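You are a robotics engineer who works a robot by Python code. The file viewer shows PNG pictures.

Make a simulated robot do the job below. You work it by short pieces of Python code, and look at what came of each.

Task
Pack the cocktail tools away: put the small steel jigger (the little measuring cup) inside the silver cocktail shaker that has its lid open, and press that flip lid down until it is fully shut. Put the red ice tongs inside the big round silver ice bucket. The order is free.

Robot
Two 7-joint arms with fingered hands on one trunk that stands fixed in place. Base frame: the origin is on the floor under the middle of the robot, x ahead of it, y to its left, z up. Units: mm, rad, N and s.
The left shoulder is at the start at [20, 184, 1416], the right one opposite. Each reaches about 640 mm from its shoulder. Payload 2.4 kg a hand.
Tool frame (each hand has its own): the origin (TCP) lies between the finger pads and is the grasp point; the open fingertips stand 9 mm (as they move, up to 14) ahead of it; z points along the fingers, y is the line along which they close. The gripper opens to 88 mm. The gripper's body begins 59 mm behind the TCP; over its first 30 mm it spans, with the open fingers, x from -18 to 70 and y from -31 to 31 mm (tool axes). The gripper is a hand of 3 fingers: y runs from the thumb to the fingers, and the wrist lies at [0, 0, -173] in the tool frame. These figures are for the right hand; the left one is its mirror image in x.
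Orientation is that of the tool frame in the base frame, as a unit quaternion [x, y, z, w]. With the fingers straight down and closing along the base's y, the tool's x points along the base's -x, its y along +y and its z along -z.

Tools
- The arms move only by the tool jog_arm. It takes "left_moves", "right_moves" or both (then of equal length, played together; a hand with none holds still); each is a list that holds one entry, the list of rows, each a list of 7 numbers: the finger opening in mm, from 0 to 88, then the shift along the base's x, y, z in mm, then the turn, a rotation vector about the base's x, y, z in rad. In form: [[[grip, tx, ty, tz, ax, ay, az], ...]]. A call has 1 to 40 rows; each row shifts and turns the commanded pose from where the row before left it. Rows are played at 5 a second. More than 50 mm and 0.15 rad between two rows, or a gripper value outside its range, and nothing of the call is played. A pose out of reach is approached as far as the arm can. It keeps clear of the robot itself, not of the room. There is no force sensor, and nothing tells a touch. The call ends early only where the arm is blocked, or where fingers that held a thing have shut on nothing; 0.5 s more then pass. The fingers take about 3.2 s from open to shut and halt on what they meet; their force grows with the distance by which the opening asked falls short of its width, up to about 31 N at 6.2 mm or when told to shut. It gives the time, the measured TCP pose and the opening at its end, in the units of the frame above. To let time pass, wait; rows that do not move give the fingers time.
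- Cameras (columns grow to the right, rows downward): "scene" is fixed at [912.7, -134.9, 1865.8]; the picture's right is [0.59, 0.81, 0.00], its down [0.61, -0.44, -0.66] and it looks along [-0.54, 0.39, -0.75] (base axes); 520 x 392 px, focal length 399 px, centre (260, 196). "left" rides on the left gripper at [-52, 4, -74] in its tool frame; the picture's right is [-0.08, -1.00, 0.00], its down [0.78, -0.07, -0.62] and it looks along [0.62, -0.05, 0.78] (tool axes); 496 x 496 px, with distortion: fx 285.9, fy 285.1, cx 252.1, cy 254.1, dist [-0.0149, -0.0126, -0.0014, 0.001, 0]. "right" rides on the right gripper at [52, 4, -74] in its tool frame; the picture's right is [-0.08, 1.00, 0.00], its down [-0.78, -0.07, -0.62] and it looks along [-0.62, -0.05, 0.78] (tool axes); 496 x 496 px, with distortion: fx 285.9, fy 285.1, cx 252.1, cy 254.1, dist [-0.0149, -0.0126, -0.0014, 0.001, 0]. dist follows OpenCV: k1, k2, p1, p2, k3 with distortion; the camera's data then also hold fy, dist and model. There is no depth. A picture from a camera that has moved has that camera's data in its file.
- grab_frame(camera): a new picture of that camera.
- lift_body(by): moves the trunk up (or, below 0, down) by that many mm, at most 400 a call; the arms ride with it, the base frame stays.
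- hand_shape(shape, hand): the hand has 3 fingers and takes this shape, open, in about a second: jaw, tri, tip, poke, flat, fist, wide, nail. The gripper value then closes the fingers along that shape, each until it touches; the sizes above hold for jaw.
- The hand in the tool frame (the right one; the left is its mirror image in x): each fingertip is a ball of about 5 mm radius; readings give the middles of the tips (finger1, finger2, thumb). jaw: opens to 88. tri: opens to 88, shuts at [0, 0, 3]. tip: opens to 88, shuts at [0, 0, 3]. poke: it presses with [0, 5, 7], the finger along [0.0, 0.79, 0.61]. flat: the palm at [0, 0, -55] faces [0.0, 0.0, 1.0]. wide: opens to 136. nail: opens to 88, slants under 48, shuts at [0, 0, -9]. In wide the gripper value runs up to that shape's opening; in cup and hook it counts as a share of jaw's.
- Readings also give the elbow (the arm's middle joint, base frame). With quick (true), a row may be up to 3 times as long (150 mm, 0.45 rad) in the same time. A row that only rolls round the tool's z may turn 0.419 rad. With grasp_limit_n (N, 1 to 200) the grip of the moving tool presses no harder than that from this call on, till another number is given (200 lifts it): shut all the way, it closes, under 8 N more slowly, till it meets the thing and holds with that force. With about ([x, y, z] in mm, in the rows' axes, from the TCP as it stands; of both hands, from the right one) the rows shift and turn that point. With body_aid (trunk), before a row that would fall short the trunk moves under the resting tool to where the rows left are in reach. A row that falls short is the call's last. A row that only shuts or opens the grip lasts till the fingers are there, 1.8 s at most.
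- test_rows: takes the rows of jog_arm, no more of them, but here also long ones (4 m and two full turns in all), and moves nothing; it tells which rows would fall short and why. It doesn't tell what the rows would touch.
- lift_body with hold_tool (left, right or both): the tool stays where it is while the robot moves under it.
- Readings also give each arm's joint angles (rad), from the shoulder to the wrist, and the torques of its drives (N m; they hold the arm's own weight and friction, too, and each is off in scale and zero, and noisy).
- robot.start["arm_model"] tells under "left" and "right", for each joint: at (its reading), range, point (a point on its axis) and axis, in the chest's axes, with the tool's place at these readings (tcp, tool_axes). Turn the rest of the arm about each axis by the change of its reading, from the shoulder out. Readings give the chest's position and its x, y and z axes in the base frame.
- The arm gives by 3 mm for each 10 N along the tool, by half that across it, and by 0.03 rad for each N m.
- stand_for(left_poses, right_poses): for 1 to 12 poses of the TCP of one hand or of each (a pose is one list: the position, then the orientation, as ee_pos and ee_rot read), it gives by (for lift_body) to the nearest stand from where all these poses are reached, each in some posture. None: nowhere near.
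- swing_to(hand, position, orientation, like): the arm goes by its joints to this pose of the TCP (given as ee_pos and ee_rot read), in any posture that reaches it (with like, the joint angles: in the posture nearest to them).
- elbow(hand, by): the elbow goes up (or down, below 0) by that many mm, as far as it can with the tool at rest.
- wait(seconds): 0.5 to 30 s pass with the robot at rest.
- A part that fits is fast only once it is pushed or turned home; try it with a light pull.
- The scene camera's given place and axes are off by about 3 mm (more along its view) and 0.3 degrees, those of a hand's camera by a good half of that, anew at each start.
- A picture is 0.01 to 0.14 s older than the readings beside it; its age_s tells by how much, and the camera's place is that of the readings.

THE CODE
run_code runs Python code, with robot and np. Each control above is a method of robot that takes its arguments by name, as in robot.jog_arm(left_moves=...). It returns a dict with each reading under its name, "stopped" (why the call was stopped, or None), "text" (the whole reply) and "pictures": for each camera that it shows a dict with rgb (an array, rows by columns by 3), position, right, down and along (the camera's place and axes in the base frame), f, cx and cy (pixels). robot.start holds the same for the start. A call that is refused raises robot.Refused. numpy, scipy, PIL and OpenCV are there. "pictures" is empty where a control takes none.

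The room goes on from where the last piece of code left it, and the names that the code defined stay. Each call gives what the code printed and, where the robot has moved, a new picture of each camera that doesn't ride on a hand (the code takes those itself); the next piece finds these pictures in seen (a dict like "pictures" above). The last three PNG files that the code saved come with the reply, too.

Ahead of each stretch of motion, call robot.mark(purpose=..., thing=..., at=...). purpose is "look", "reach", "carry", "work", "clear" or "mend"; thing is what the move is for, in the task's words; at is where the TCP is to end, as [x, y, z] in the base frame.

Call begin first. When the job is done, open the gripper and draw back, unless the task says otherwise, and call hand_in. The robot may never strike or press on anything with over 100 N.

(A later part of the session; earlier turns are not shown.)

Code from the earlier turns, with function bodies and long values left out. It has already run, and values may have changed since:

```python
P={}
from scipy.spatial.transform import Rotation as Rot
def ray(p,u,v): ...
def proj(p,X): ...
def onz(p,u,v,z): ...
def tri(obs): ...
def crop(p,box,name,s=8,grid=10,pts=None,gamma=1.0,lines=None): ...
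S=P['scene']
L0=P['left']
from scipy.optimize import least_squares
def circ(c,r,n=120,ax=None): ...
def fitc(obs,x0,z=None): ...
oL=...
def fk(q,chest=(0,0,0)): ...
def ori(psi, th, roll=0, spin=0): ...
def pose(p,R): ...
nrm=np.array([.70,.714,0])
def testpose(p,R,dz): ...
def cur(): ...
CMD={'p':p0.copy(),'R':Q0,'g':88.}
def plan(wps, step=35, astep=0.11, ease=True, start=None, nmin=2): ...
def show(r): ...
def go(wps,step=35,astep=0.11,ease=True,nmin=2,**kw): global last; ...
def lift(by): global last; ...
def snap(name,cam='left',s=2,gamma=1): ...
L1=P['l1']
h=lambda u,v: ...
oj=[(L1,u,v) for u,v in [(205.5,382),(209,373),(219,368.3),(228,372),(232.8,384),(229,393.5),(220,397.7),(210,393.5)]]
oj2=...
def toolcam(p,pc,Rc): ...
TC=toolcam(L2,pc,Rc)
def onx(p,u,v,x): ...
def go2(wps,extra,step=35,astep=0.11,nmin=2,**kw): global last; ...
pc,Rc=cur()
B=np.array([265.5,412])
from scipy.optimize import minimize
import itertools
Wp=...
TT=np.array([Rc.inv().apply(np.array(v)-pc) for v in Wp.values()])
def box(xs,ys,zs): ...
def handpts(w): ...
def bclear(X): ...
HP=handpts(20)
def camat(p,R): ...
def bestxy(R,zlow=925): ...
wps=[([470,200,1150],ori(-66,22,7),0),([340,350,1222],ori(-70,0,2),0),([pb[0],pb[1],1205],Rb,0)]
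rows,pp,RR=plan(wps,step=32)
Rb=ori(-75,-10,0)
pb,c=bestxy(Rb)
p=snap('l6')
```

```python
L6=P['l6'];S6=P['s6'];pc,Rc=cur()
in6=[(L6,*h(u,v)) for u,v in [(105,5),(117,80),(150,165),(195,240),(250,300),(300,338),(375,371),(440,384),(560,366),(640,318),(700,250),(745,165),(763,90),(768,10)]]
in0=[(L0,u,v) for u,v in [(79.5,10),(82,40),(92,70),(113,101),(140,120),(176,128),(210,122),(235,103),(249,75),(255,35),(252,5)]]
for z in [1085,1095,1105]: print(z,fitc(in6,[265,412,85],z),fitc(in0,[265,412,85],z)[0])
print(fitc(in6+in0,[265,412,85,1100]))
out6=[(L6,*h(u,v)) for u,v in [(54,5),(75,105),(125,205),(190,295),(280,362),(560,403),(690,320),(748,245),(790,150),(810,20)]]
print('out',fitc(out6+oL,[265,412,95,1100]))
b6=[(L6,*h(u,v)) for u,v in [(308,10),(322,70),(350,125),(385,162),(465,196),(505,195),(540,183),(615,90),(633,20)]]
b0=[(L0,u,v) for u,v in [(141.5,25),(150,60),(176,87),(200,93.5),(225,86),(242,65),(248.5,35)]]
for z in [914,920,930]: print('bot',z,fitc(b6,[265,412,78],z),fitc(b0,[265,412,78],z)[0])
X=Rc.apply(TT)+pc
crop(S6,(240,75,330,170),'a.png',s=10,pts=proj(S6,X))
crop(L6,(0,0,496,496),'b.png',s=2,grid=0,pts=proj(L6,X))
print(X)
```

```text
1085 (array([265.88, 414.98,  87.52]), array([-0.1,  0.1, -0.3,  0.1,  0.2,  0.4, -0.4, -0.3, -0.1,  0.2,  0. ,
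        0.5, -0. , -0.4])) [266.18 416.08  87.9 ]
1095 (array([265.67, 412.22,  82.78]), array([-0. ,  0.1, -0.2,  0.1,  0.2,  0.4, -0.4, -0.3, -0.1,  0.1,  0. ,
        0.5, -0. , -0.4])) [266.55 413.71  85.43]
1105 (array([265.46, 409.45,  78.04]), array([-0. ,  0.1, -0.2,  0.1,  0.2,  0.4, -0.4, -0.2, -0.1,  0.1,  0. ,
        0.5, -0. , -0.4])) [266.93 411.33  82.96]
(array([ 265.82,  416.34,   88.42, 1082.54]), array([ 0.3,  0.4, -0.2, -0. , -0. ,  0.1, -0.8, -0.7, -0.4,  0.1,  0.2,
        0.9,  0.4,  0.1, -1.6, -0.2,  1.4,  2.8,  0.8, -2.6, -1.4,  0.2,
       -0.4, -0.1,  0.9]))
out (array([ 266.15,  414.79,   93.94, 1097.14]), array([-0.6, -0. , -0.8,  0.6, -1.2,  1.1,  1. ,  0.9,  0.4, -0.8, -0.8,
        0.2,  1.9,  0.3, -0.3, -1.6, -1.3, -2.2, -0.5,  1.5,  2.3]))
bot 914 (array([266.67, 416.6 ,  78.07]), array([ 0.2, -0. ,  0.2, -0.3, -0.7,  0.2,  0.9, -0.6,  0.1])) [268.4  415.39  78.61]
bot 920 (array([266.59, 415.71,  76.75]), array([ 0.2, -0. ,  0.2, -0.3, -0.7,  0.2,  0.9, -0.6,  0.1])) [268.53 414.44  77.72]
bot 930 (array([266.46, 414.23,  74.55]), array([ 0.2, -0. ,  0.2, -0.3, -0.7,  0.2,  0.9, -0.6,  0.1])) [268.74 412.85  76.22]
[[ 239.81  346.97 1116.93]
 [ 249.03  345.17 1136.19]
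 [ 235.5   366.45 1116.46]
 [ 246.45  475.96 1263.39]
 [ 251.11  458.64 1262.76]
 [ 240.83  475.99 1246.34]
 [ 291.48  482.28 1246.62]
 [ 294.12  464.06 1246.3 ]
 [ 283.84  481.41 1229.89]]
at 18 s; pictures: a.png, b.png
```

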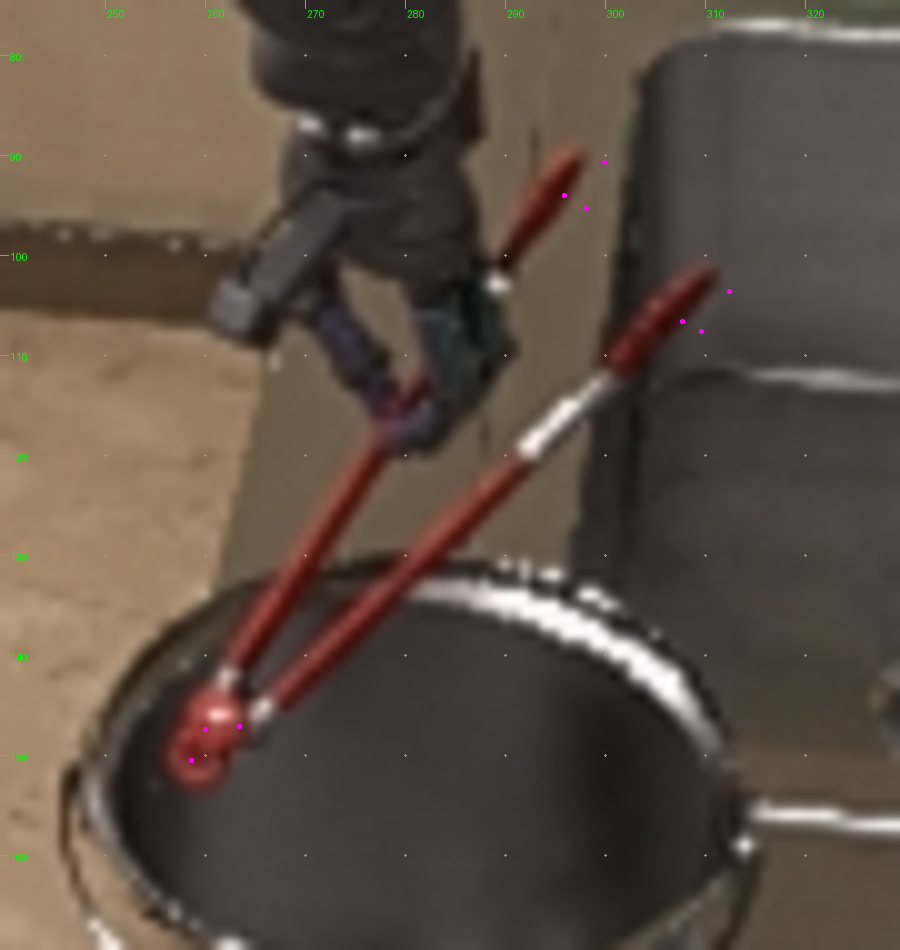

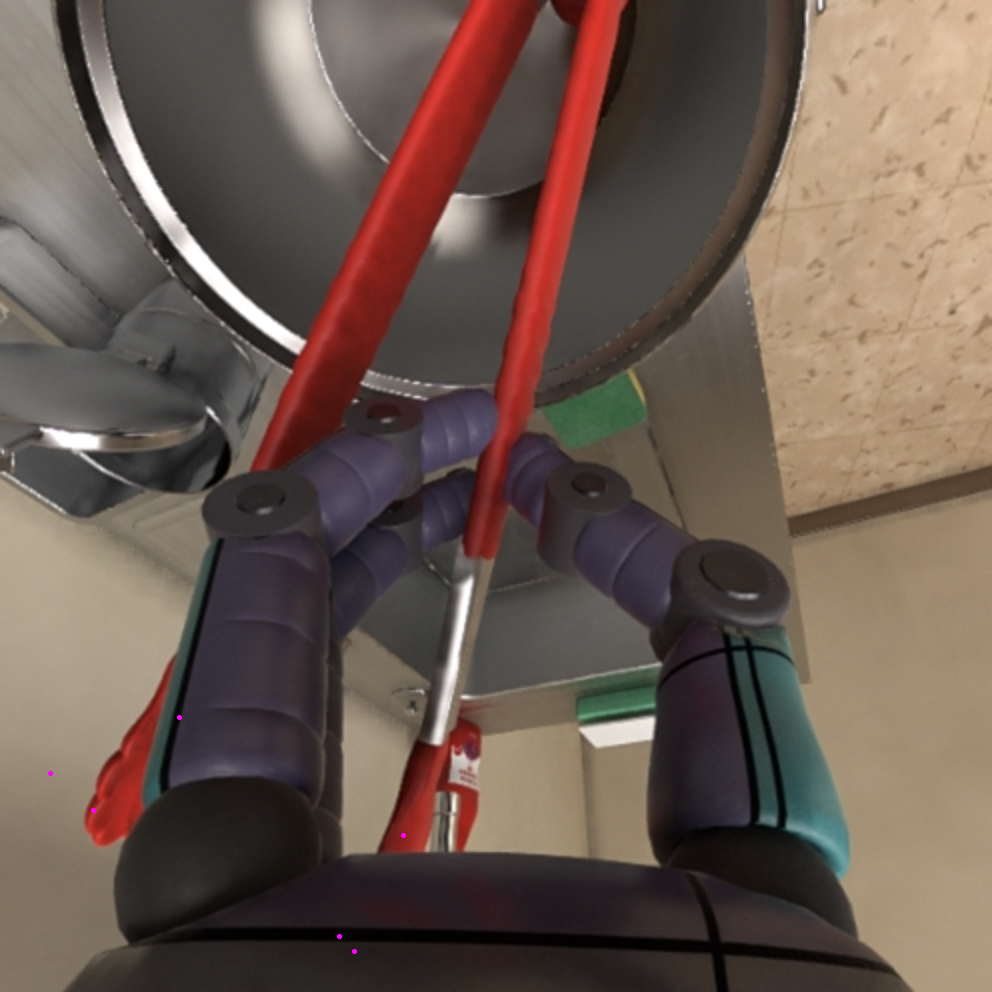

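```python
B=np.array([266,415.])
go([([242.5,427,1170],Rb,0),([242.5,427,1011],Rb,0)],step=24)
p=snap('l7')
```

```text
11 rows
stopped None t 20.5 pos [242.3, 426.7, 1010.9] w 2.2 elbow [181.3, 292.1, 1366.1] chest [0.3, 0.2, 1221.3]
 q [2.393, 0.396, -0.646, 1.871, 0.082, -0.382, -0.527] 
 tq [5.16, -2.99, 0.1, -1.68, -0.06, 0.09, -0.01] 
 tips [[-7.4, 5.8, 2.6], [8.9, 4.7, 1.6], [-0.3, -3.9, 1.5]]
 err vs cmd [-0.2 -0.3 -0.1] [-0.09 -0.11  0.08]
at 21 s; pictures: scene, l7.png
```

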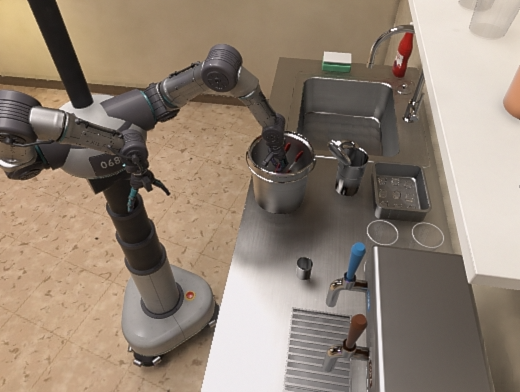

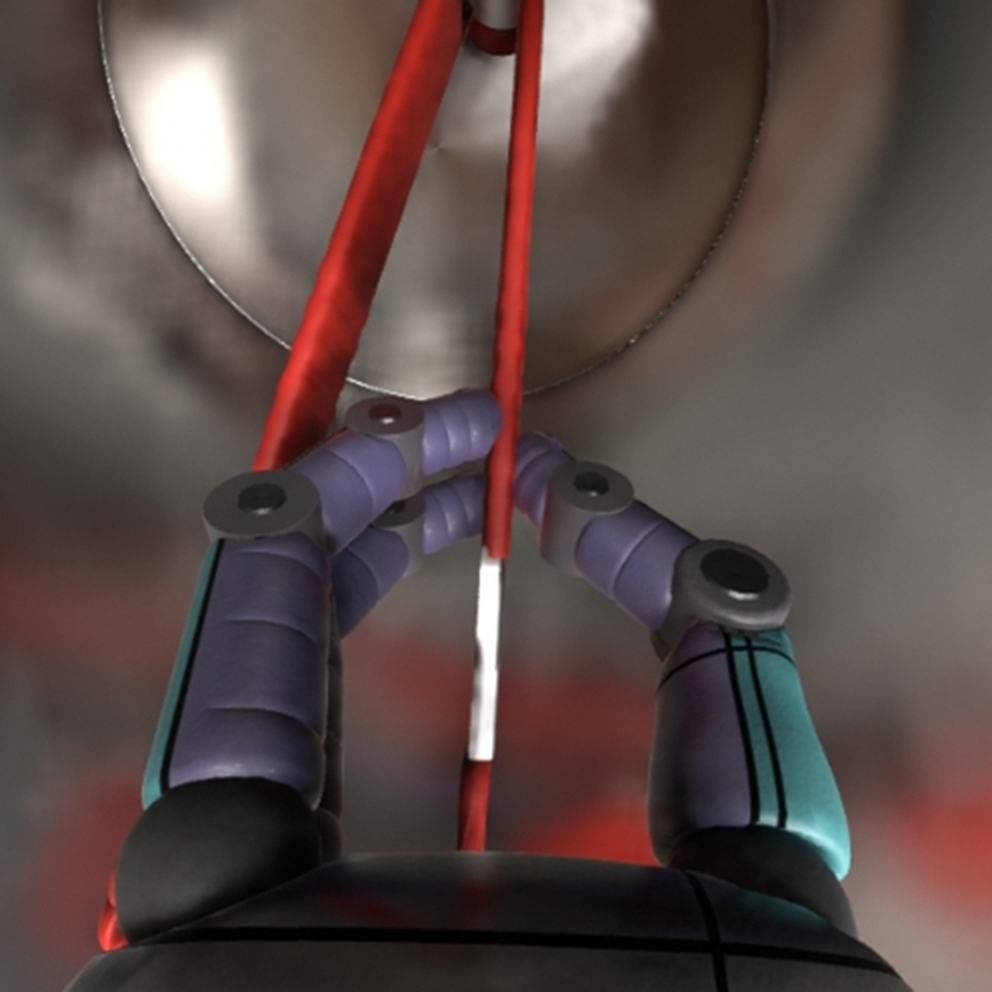

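```python
robot.mark(purpose='clear',thing='red ice tongs',at=[250,425,1160])
last=robot.jog_arm(left_moves=[[[22.,0,0,0,0,0,0]]]);CMD['g']=22.;show(last)
p=snap('l8');s=robot.grab_frame(camera='scene')['pictures']['scene'];P['s8']=s
crop(s,(235,105,385,225),'c.png',s=7)
```

```text
stopped None t 21.9 pos [242.7, 426.8, 1011.0] w 22.0 elbow [181.3, 292.1, 1366.1] chest [0.4, 0.3, 1221.3]
 q [2.395, 0.398, -0.646, 1.869, 0.082, -0.384, -0.527] 
 tq [5.16, -3.19, -0.3, -1.09, -0.08, -0.03, -0.02] 
 tips [[-8.4, 16.4, 3.8], [7.9, 16.4, 2.5], [0.3, -17.2, 3.3]]
 err vs cmd [ 0.2 -0.2 -0. ] [-0.09 -0.11  0.08]
at 22 s; pictures: scene, l8.png, c.png
```

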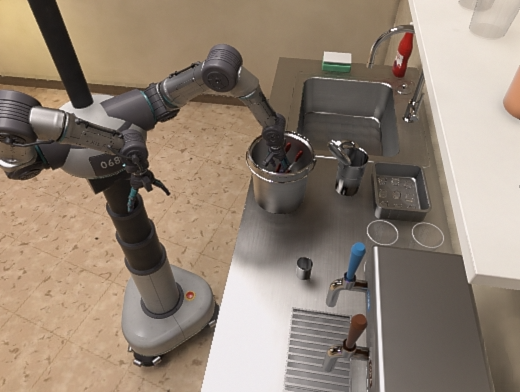

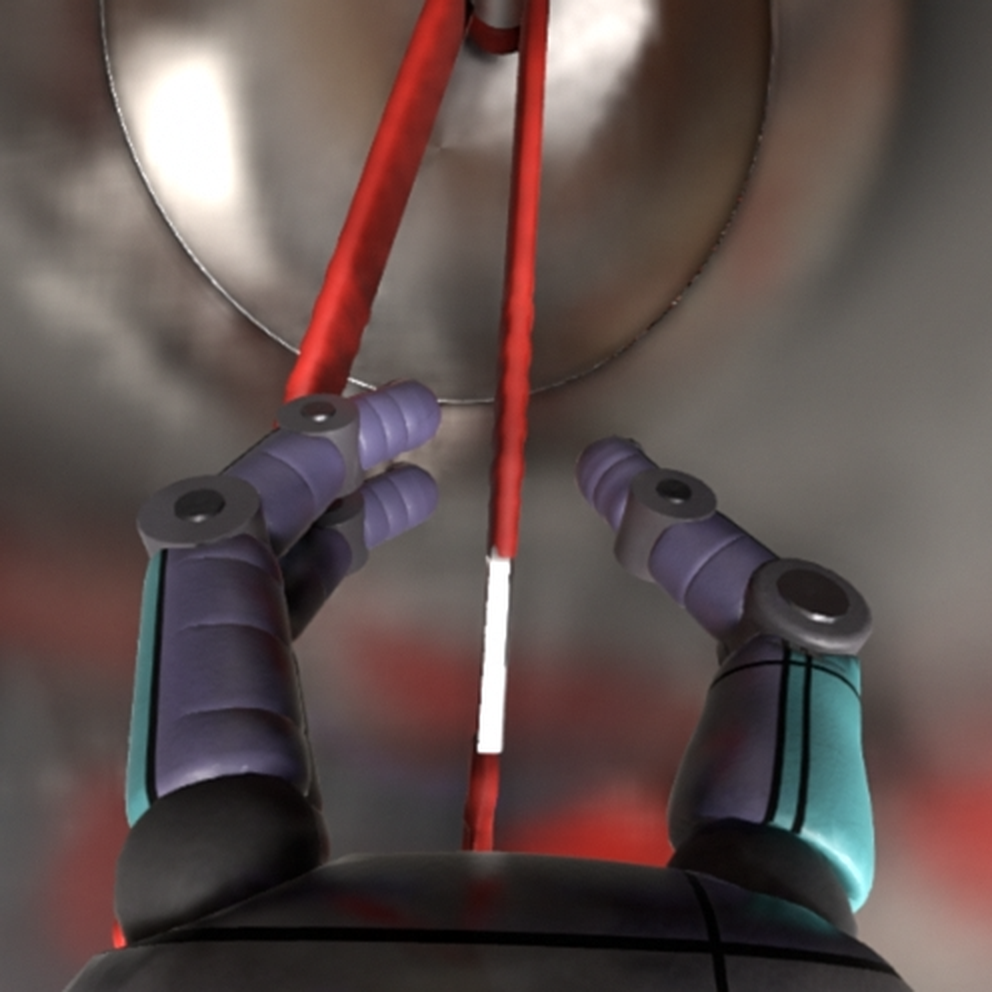

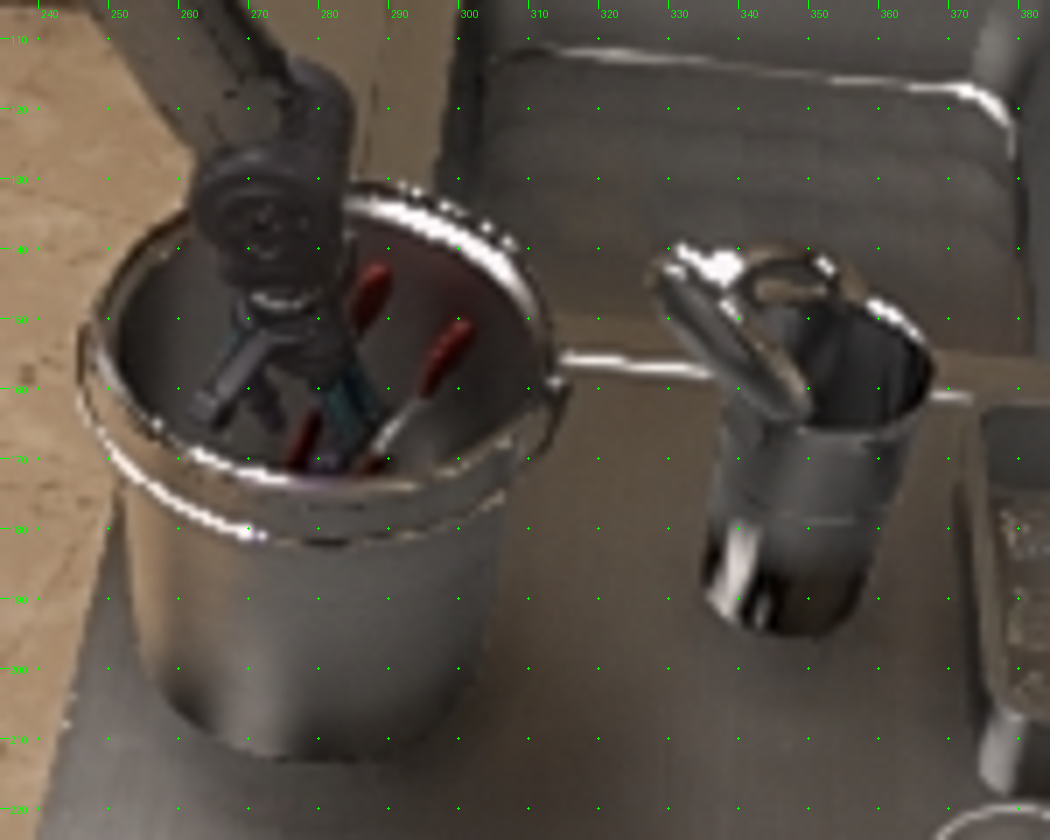

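```python
rim6=[(L6,u,v) for u,v in [(38,224.5),(50,233),(62,240),(72,243.5),(85,245.5),(98,245.5),(108,241),(114.5,232),(114,221),(109,210),(103,203)]]
rimS=[(S,u,v) for u,v in [(349,166),(356,166.7),(363,165),(368.3,158),(365,151),(358,146.5),(350,145)]]
print(fitc(rim6+rimS,[364,603,47,1050]))
for z in [1040,1050,1060]: print(z,fitc(rim6,[364,603,47],z)[0])
print('hinge',onz(L6,82,184,1050),onz(L6,56,176,1050))
# average several scene frames for lower noise
acc=np.mean([robot.grab_frame(camera='scene')['pictures']['scene']['rgb'].astype(float) for _ in range(6)],0)
SA=dict(S);SA['rgb']=acc.astype(np.uint8)
def lidcirc(C,az,ang,off,r=47,hd=52):
    a=np.radians(az);u=np.array([np.cos(a),np.sin(a),0]);H=np.array(C)+hd*u
    ax=np.cross([0,0,1],u);R=Rot.from_rotvec(ax*np.radians(ang))
    return H+R.apply(circ(np.array(C)+[0,0,off],r)-H)
C=[364,603,1050]
for az,ang in [(-100,110)]:
    Ls=[circ(C,47),lidcirc(C,az,ang,0),lidcirc(C,az,ang,7),circ([364,603,911],38)]
    crop(SA,(315,125,385,205),'c.png',s=14,gamma=0.7,lines=[proj(S,l) for l in Ls])
    crop(L6,(0,120,170,290),'a.png',s=6,gamma=0.8,lines=[proj(L6,l) for l in Ls])
```

```text
(array([ 370.98,  595.73,   43.8 , 1059.96]), array([-2.4, -2.6, -0.8, -0.4, -0.8,  0.2, -0.6, -1.1, -1.7, -1.4, -1.7,
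        2.2,  1.3,  0.6,  0.4,  0.8,  3.2,  4.9]))
1040 [380.   619.19  45.64]
1050 [374.86 608.07  43.65]
1060 [369.72 596.95  41.66]
hinge [ 361.08  560.81 1050.  ] [ 383.18  559.76 1050.  ]
at 22 s; pictures: c.png, a.png
```

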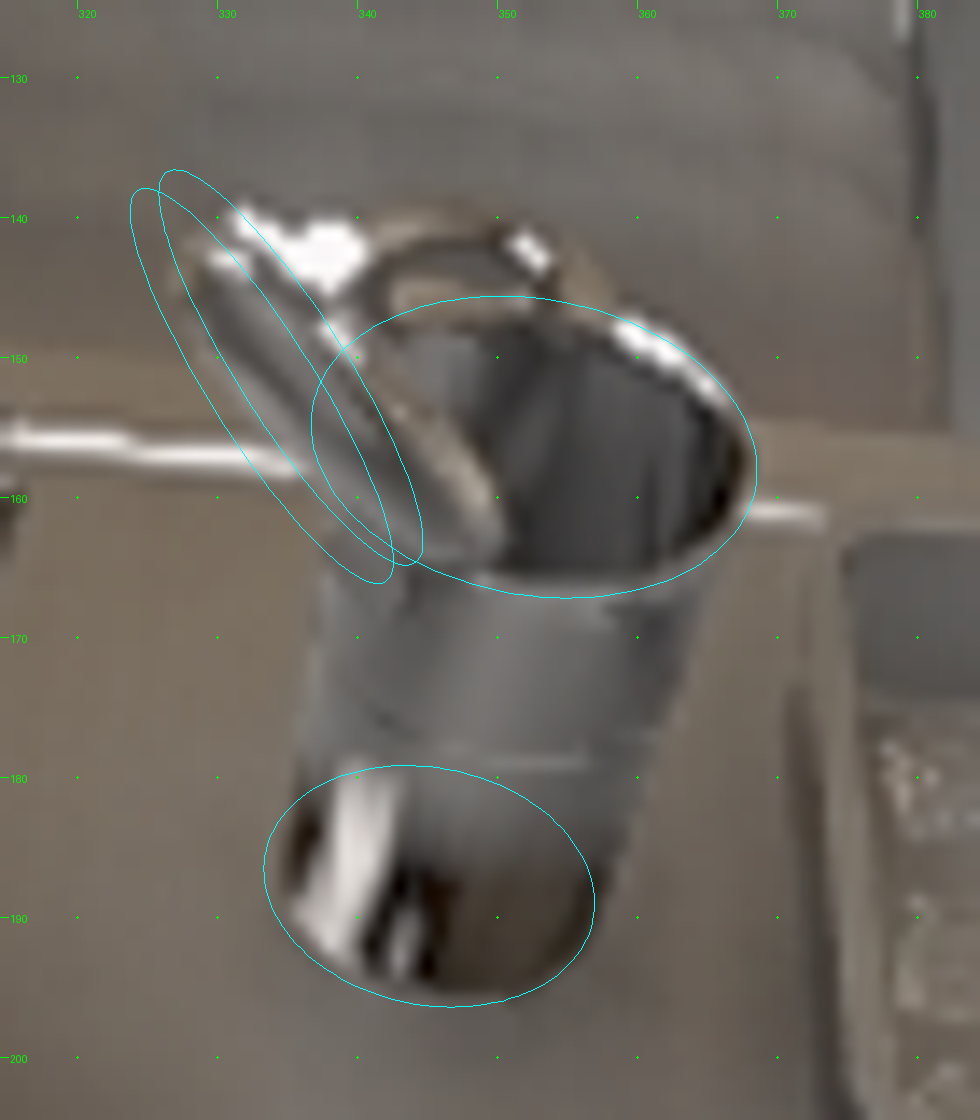

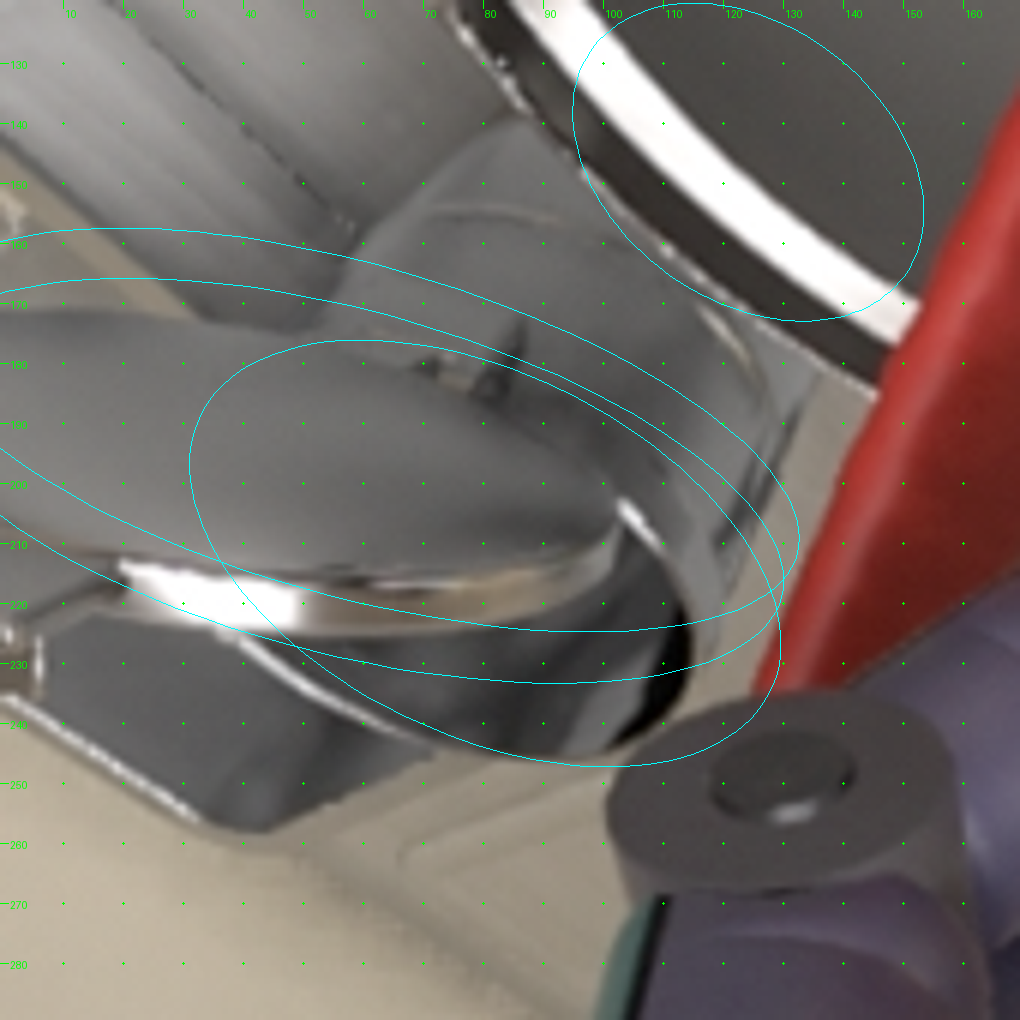

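```python
def dcurve(p,L,pts):
    uv=proj(p,L);out=[]
    a=uv[:-1];b=uv[1:];ab=b-a
    for q in pts:
        t=np.clip(((q-a)*ab).sum(1)/(ab*ab).sum(1),0,1);out.append(np.linalg.norm(a+ab*t[:,None]-q,axis=1).min())
    return np.array(out)
r6=np.array([o[1:] for o in rim6]);rS=np.array([(351,165.7),(357,166.2),(363,164.5),(367.7,158),(365,152.3),(359,148.3),(353,146.8)])
top6=np.array([(0,171.3),(20,171.5),(50,175.5),(72,183),(90,193),(102,205),(95,211.5),(80,214),(60,214.7),(40,214),(20,211.5),(2,207.5)])
bot6=np.array([(20,222),(40,224.5),(60,225.3),(80,223.7),(95,219.5),(102,213)])
topS=np.array([(326.8,145),(329,151),(335,158),(341,163),(345,164.8)]);botS=np.array([(333,143),(340,148),(346,154),(350,160),(350.5,163)])
def res(x):
    C=x[:3];r,az,ang,hd,t,rl=x[3:9];o=np.array([x[9],x[10]])
    return np.r_[dcurve(L6,circ(C,r),r6),2*dcurve(S,circ(C,r),rS+o),dcurve(L6,lidcirc(C,az,ang,t,rl,hd),top6),dcurve(L6,lidcirc(C,az,ang,0,rl,hd),bot6),2*dcurve(S,lidcirc(C,az,ang,t,rl,hd),topS+o),2*dcurve(S,lidcirc(C,az,ang,0,rl,hd),botS+o),o*1.5]
s=least_squares(res,[370,598,1058,43,-92,108,47,7,44,0,0]);x=s.x;print(x,np.abs(s.fun).max())
C=x[:3];Ls=[circ(C,x[3]),lidcirc(C,x[4],x[5],0,x[8],x[6]),lidcirc(C,x[4],x[5],x[7],x[8],x[6]),circ([C[0],C[1],911],36)]
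crop(SA,(315,125,385,205),'c.png',s=14,gamma=0.7,lines=[proj(S,l) for l in Ls])
crop(L6,(0,120,170,290),'a.png',s=6,gamma=0.8,lines=[proj(L6,l) for l in Ls])
print(Ls[1][Ls[1][:,2].argmax()])
```

```text
[ 370.61  603.47 1056.79   41.54  -91.33  111.5    43.5     6.18   40.95
    1.8    -0.51] 4.679952250364945
[ 369.55  529.03 1135.36]
at 22 s; pictures: c.png, a.png
```

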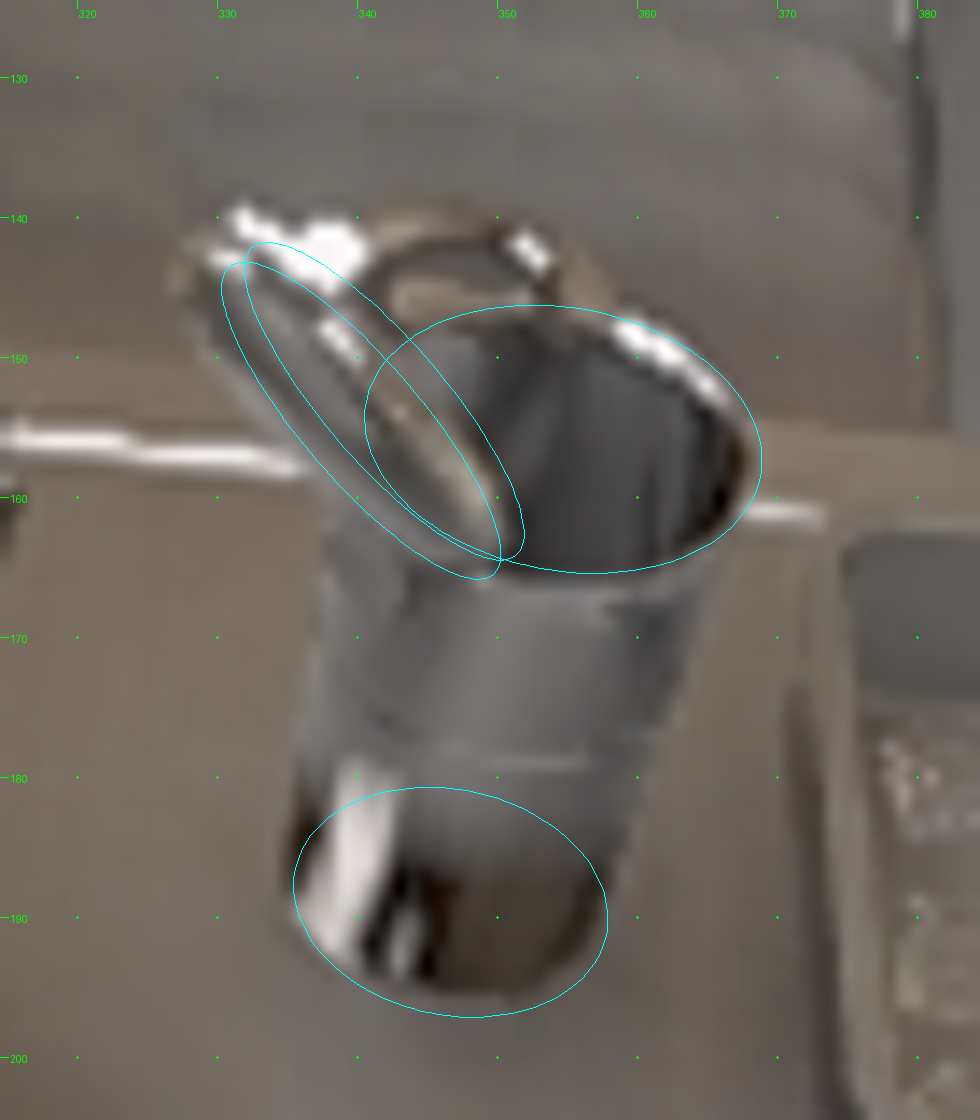

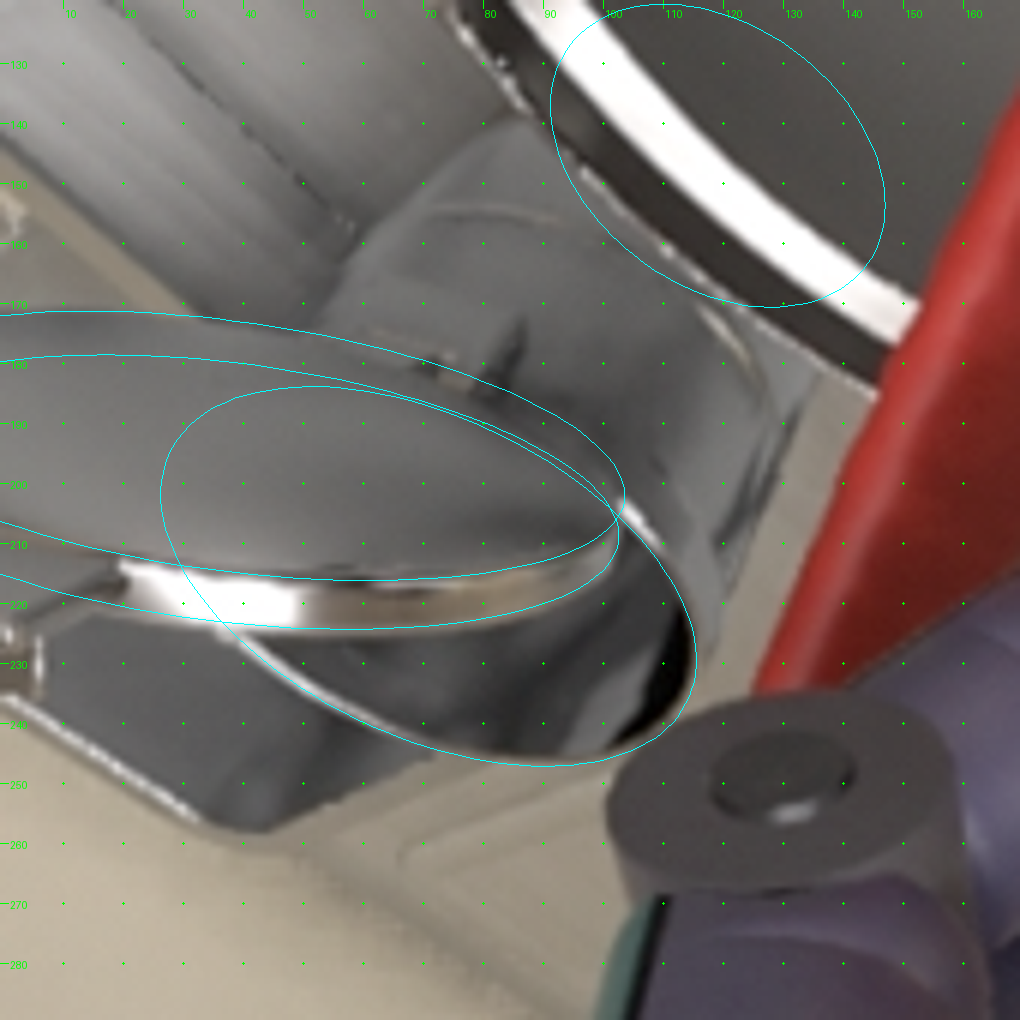

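```python
Rj=ori(11,35,0)
wps=[([245,426,1080],Rb,22),([258,420,1140],ori(-72,-7,0),24),([350,370,1160],ori(-40,10,0),45),([480,305,1085],ori(0,30,0),62),([527,286,1010],Rj,62)]
rows,pp,RR=plan(wps,step=36,astep=0.12)
for p_,R_ in zip(pp,RR):
    X=R_.apply(handpts(45))+p_
    r=np.linalg.norm(X[:,:2]-B,axis=1);d=np.hypot(np.maximum(np.abs(r-91)-4,0),np.maximum(X[:,2]-1100,0))
    print(p_.round(),X[:,2].min().round(),d.min().round(),(X@nrm).max().round())
print(np.abs(np.array(rows)[:,1:]).max(0),np.linalg.norm(np.array(rows)[:,4:],axis=1).max())
robot.mark(purpose='reach',thing='small steel jigger',at=[528,286,958])
go(wps,step=36,astep=0.12)
p=snap('l9');s=robot.grab_frame(camera='scene')['pictures']['scene'];P['s9']=s
crop(s,(235,105,385,300),'c.png',s=6)
```

```text
[ 242.  427. 1011.] 1003.0 10.0 519.0
[ 243.  427. 1024.] 1016.0 10.0 519.0
[ 243.  427. 1050.] 1043.0 15.0 520.0
[ 245.  426. 1085.] 1078.0 27.0 521.0
[ 252.  423. 1126.] 1119.0 45.0 524.0
[ 262.  418. 1143.] 1136.0 63.0 529.0
[ 276.  411. 1149.] 1144.0 60.0 534.0
[ 293.  401. 1154.] 1149.0 55.0 540.0
[ 312.  390. 1158.] 1152.0 54.0 545.0
[ 332.  380. 1159.] 1153.0 53.0 549.0
[ 351.  369. 1160.] 1152.0 52.0 555.0
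[ 370.  360. 1157.] 1149.0 52.0 562.0
[ 389.  349. 1150.] 1142.0 55.0 567.0
[ 410.  339. 1140.] 1130.0 62.0 572.0
[ 430.  329. 1127.] 1116.0 73.0 579.0
[ 450.  319. 1111.] 1100.0 79.0 586.0
[ 470.  310. 1094.] 1083.0 87.0 591.0
[ 489.  301. 1076.] 1064.0 96.0 597.0
[ 507.  294. 1047.] 1035.0 93.0 602.0
[ 521.  288. 1022.] 1009.0 90.0 606.0
[ 527.  286. 1010.] 997.0 91.0 608.0
[20.26 10.85 40.97  0.05  0.06  0.12] 0.1371635159296487
20 rows
stopped None t 26.3 pos [527.6, 285.9, 1008.7] w 62.5 elbow [258.3, 186.8, 1269.4] chest [0.5, 0.1, 1221.3]
 q [1.866, -0.023, -0.452, 1.065, 1.047, -0.368, 0.869] 
 tq [7.81, -0.91, -0.95, -1.76, -0.11, 0.01, 0.0] 
 tips [[-7.3, 35.8, 3.5], [8.3, 35.6, 3.3], [0.2, -36.6, 3.0]]
 err vs cmd [ 0.6 -0.1 -1.3] [-0.09  0.16 -0.08]
at 26 s; pictures: scene, l9.png, c.png
```

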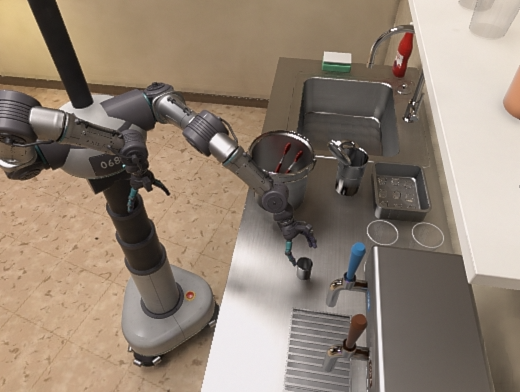

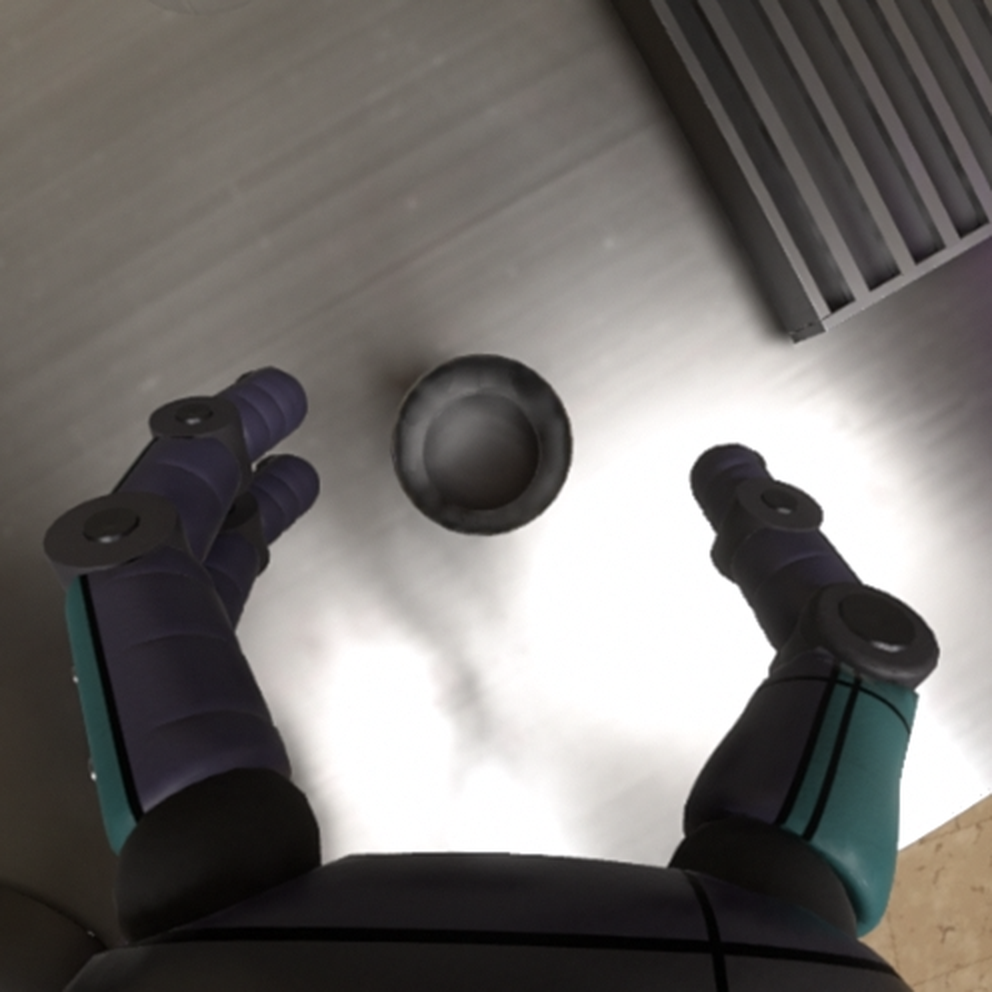

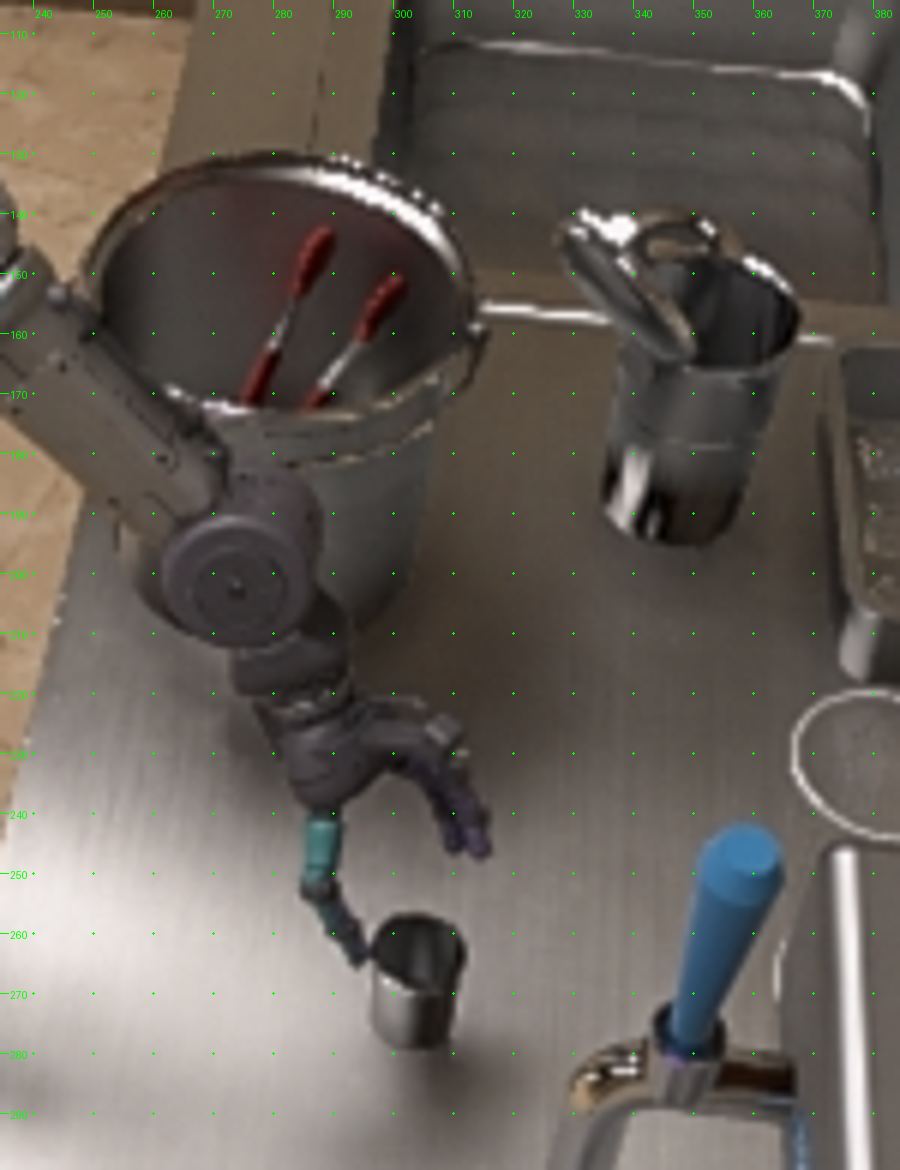

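```python
L9=P['l9']
o9=[(L9,*h(u,v)) for u,v in [(392,445),(418,381),(482,353.5),(547,380),(573.5,444),(547,509),(483,535),(418,509)]]
print(fitc(o9+oj,[530,288,21,965]));print(fitc(o9+oj2,[530,288,21,965]))
for z in [960,965,970]: print(z,fitc(o9,[530,288,21],z)[0])
print('tray foot',[ (z,onz(L9,*h(796,343),z),onz(L1,222.5,303.5,z)) for z in [905,910,915]])
pc,Rc=cur();print(proj(L9,Rc.apply(last['left_fingertips'])+pc)*2)
```

```text
(array([532.42, 289.8 ,  21.24, 963.73]), array([-0.1,  0.8,  1.4,  1.3,  0.4, -0.7, -1.4, -0.8, -1.7, -1.9, -0.2,
        0.8,  0.6,  0.8,  1. , -0.1]))
(array([531.38, 287.68,  20.96, 967.28]), array([ 1.6,  2.8,  2.6,  0.9, -1.5, -3.2, -3. , -0.6,  3.3,  2.2,  1. ,
       -2. , -3.2, -2.6,  0.1,  1.8]))
960 [533.96 289.93  21.91]
965 [533.72 289.93  21.12]
970 [533.48 289.92  20.33]
tray foot [(905, array([598.38, 195.37, 905.  ]), array([595.26, 201.47, 905.  ])), (910, array([596.55, 197.81, 910.  ]), array([594.5 , 200.18, 910.  ])), (915, array([594.72, 200.24, 915.  ]), array([593.73, 198.9 , 915.  ]))]
[[269.64 407.49]
 [286.16 490.43]
 [721.48 481.92]]
at 26 s; pictures: none, as the robot has not moved
```

```python
go2([([530.6,288,955.5],Rj,54)],[0],step=18,grasp_limit_n=14)
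p=snap('l10')
```

```text
7 rows
stopped None t 29.6 pos [530.2, 287.6, 955.0] w 35.0 elbow [261.0, 200.3, 1218.2] chest [0.5, 0.2, 1221.3]
 q [1.66, 0.023, -0.442, 0.867, 1.045, -0.333, 0.906] 
 tq [8.55, -0.25, -0.63, -1.68, -0.03, 0.11, -0.02] 
 tips [[-7.6, 21.7, 3.1], [8.4, 22.5, 3.8], [-0.2, -24.5, 1.9]]
 err vs cmd [-0.4 -0.4 -0.5] [ 0.05  0.17 -0.15]
at 30 s; pictures: scene, l10.png
```

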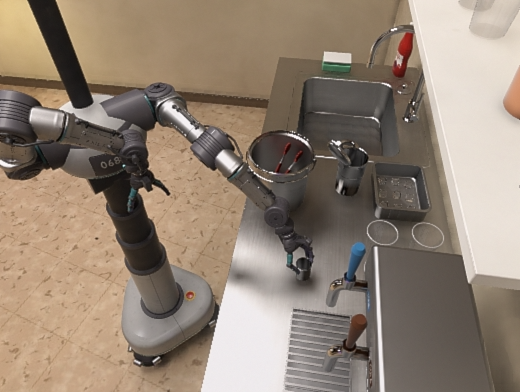

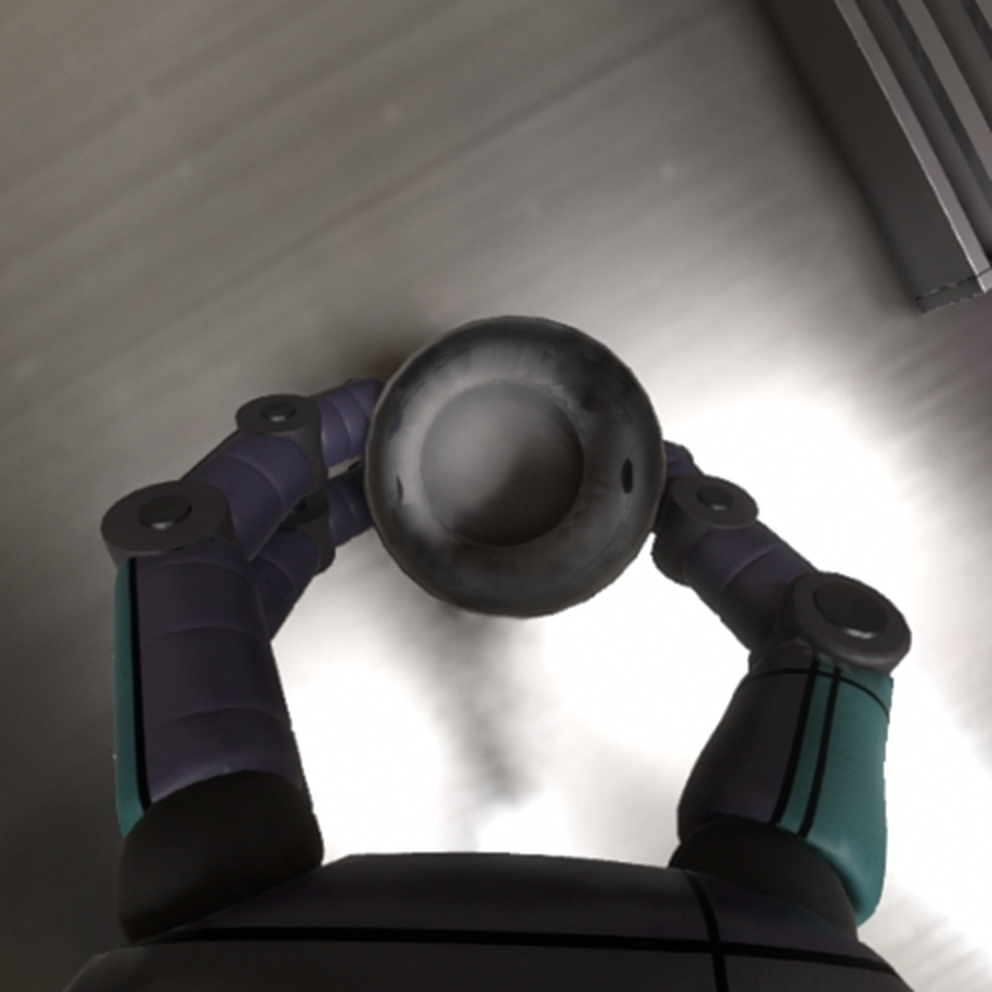

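```python
pc,Rc=cur()
JT=Rc.inv().apply(np.vstack([circ([532,287.5,964],21.3,17),circ([532,287.5,913],19,17)])-pc);JAX=Rc.inv().apply([0,0,1.])
def seg(a,b,ra,rb,n=6): return np.c_[np.linspace(a,b,n),np.linspace(ra,rb,n)]
def handS(w):
    yt=w/2+5.3;yp=np.interp(w,[0,18,35,45,62,88],[24.5,29.5,33.5,36,38.5,36.5]);yd=np.interp(w,[0,18,35,45,62,88],[14,20.5,27.5,32,38,44])
    Ls=[]
    for x,sg in [(-8,1),(8,1),(0,-1)]:
        Ls+=[seg([x,sg*yt,3.3],[x,sg*yd,-12.5],5.5,6),seg([x,sg*yd,-12.5],[x,sg*yp,-34],6,7.5),seg([x,sg*yp,-34],[x,sg*23,-60],7.5,8.5)]
    Ls+=[seg([0,-14,-72],[0,14,-72],18,18,4),seg([0,0,-90],[0,0,-115],27,27,3),seg([0,0,-125],[0,0,-173],32,42,4),seg([-20,4,-88],[-55,4,-76],14,16,4)]
    return np.vstack(Ls)
SH=dict(C=np.array([370,601,1057.]),az=-91.,ang=112.,r=41.5,hd=44.)
def lidframe(ang=None):
    a=np.radians(SH['az']);u=np.array([np.cos(a),np.sin(a),0]);H=SH['C']+SH['hd']*u
    R=Rot.from_rotvec(np.cross([0,0,1],u)*np.radians(SH['ang'] if ang is None else ang))
    return H,R.apply(-u),R.apply([0,0,1.]),np.cross([0,0,1],u)   # hinge, along lid, outer normal, hinge axis
def dlid(X,ang=None):
    H,e,n,ax=lidframe(ang);D=X-(H+e*SH['hd']);r=np.hypot(D@e,D@ax);t=D@n
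    return np.hypot(np.maximum(r-43,0),np.maximum(np.abs(t-3.5)-3.5,0))
def dwall(X):
    r=np.linalg.norm(X[:,:2]-SH['C'][:2],axis=1);z=X[:,2];rw=SH['r']-np.clip(SH['C'][2]-z,0,145)/145*6
    return np.hypot(np.maximum(np.abs(r-rw)-1,0),np.maximum(z-SH['C'][2],0))
def dbucket(X):
    r=np.linalg.norm(X[:,:2]-B,axis=1);return np.hypot(np.maximum(r-97,0),np.maximum(X[:,2]-1100,0))
HS=np.vstack([handS(35),handS(46)])
def clr(p,R,HS=HS,J=True):
    X=R.apply(HS[:,:3])+p;Y=R.apply(JT)+p
    return np.array([(dlid(X)-HS[:,3]).min(),(dwall(X)-HS[:,3]).min(),min(dwall(Y).min(),dlid(Y).min()) if J else 99])
def reach(p,R,zs=1221): return np.linalg.norm(np.array(p)-173*R.apply([0,0,1])-[20,184,zs])
for tiltmax in [3,10,20]:
  for cm in [5,8]:
    def un(x): return x[:3],ori(x[3],x[4],x[5])
    cons=[{'type':'ineq','fun':lambda x:np.r_[clr(*un(x))-cm,456-reach(*un(x)),100*(un(x)[1].apply(JAX)[2]-np.cos(np.radians(tiltmax)))]}]
    best=None
    for ps in [10,30,50]:
        s=minimize(lambda x:x[2],[368,603,1075,ps,36,0],constraints=cons,method='SLSQP',options={'maxiter':200})
        if cons[0]['fun'](s.x).min()>-.3 and (best is None or s.fun<best.fun): best=s
    print(tiltmax,cm,best.x,clr(*un(best.x)),reach(*un(best.x)))
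```

```text
3 5 [ 374.07  604.87 1059.53   45.96   32.95    2.41] [10.84  5.   13.79] 456.0000000161684
3 8 [  -41.86   105.44   619.48 10306.97 -3927.36  2162.13] [530.87 472.39 588.87] 456.0000003131478
10 5 [ -52.47  189.44  608.   2875.58 -155.16 -540.06] [525.51 465.92 530.57] 456.00000005359567
10 8 [  44.32  252.48  608.   2770.32 1644.84 -180.06] [525.51 409.67 416.59] 456.0000000001196
20 5 [ -13.14  213.42  597.77 2118.26 -165.16 -540.04] [525.51 464.47 487.22] 456.00000003889886
20 8 [ 375.6   603.17 1065.99   64.17   31.39  -10.22] [13.45  8.    8.  ] 456.000000116205
at 30 s; pictures: none, as the robot has not moved
```

```python
def dlid(X,ang=None):
    H,e,n,ax=lidframe(ang);D=X-(H+e*SH['hd']);r=np.hypot(D@e,D@ax);t=D@n
    d1=np.hypot(np.maximum(r-43,0),np.maximum(np.abs(t-3.5)-3.5,0))
    d2=np.linalg.norm(np.maximum(np.abs(np.c_[D@e-48,D@ax,t+1])-[8,10,8],0),axis=1)
    return np.minimum(d1,d2)
for psi,th in [(20,38),(25,37),(30,35),(35,35),(40,34),(46,33)]:
    R=ori(psi,th,0)
    print(psi,th,[(z,clr(np.array([371,603,z]),R).round(),round(reach([371,603,z],R))) for z in [1055,1062,1090,1125]])
Rs=ori(30,36,0)
wps=[([528,292,1020],Rj,0),([490,390,1165],ori(17,35,0),0),([405,520,1218],ori(26,36,0),0),([374,580,1185],Rs,0),([369,600,1125],Rs,0)]
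rows,pp,RR=plan(wps,step=34)
for p_,R_ in zip(pp,RR):
    X=R_.apply(HS[:,:3])+p_
    print(p_.round(),clr(p_,R_).round(),(dbucket(X)-HS[:,3]).min().round(),round(reach(p_,R_)),(X@nrm).max().round())
print(robot.test_rows(left_moves=[rows])['text'])
```

```text
20 38 [(1055, array([ 6., -1., 14.]), 458), (1062, array([ 9.,  3., 14.]), 458), (1090, array([19., 22., 15.]), 458), (1125, array([23., 56., 31.]), 459)]
25 37 [(1055, array([ 6., -0., 15.]), 455), (1062, array([ 9.,  3., 15.]), 455), (1090, array([19., 22., 16.]), 454), (1125, array([23., 56., 31.]), 456)]
30 35 [(1055, array([ 7.,  0., 16.]), 455), (1062, array([ 9.,  3., 16.]), 455), (1090, array([20., 22., 17.]), 455), (1125, array([24., 56., 31.]), 457)]
35 35 [(1055, array([ 7.,  0., 16.]), 452), (1062, array([10.,  4., 16.]), 452), (1090, array([20., 22., 17.]), 452), (1125, array([24., 56., 31.]), 454)]
40 34 [(1055, array([ 8.,  1., 16.]), 452), (1062, array([11.,  4., 17.]), 452), (1090, array([18., 23., 18.]), 452), (1125, array([25., 56., 32.]), 454)]
46 33 [(1055, array([10.,  1., 16.]), 453), (1062, array([12.,  4., 17.]), 453), (1090, array([16., 23., 19.]), 453), (1125, array([27., 56., 32.]), 455)]
[531. 288. 956.] [213. 256. 283.] 83.0 440 600.0
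[530. 288. 967.] [211. 258. 278.] 83.0 436 600.0
[530. 289. 991.] [207. 260. 268.] 86.0 430 600.0
[ 528.  292. 1022.] [204. 256. 255.] 94.0 424 601.0
[ 525.  300. 1051.] [200. 248. 240.] 104.0 420 604.0
[ 519.  315. 1081.] [191. 236. 220.] 114.0 417 611.0
[ 513.  334. 1109.] [171. 225. 199.] 118.0 417 619.0
[ 504.  356. 1135.] [151. 213. 178.] 116.0 419 629.0
[ 495.  378. 1156.] [131. 201. 155.] 118.0 422 638.0
[ 485.  399. 1171.] [115. 188. 132.] 120.0 424 645.0
[ 471.  423. 1186.] [ 98. 175. 107.] 119.0 425 652.0
[ 453.  448. 1199.] [ 80. 164.  81.] 120.0 426 657.0
[ 435.  474. 1210.] [ 64. 156.  55.] 123.0 428 662.0
[ 417.  501. 1216.] [ 55. 152.  35.] 127.0 432 667.0
[ 401.  527. 1217.] [ 55. 148.  23.] 131.0 437 674.0
[ 385.  556. 1206.] [ 49. 137.  16.] 126.0 443 683.0
[ 374.  578. 1187.] [ 37. 120.  27.] 118.0 448 691.0
[ 371.  592. 1163.] [32. 95. 39.] 108.0 451 698.0
[ 369.  598. 1138.] [24. 69. 36.] 95.0 451 701.0
[ 369.  600. 1125.] [21. 56. 33.] 88.0 451 702.0
every row is in reach
left fingertips at the last pose, as now bent (base frame): [[365.0, 622.0, 1127.0], [353.0, 616.0, 1118.0], [382.0, 579.0, 1124.0]]
at 30 s; pictures: scene
```

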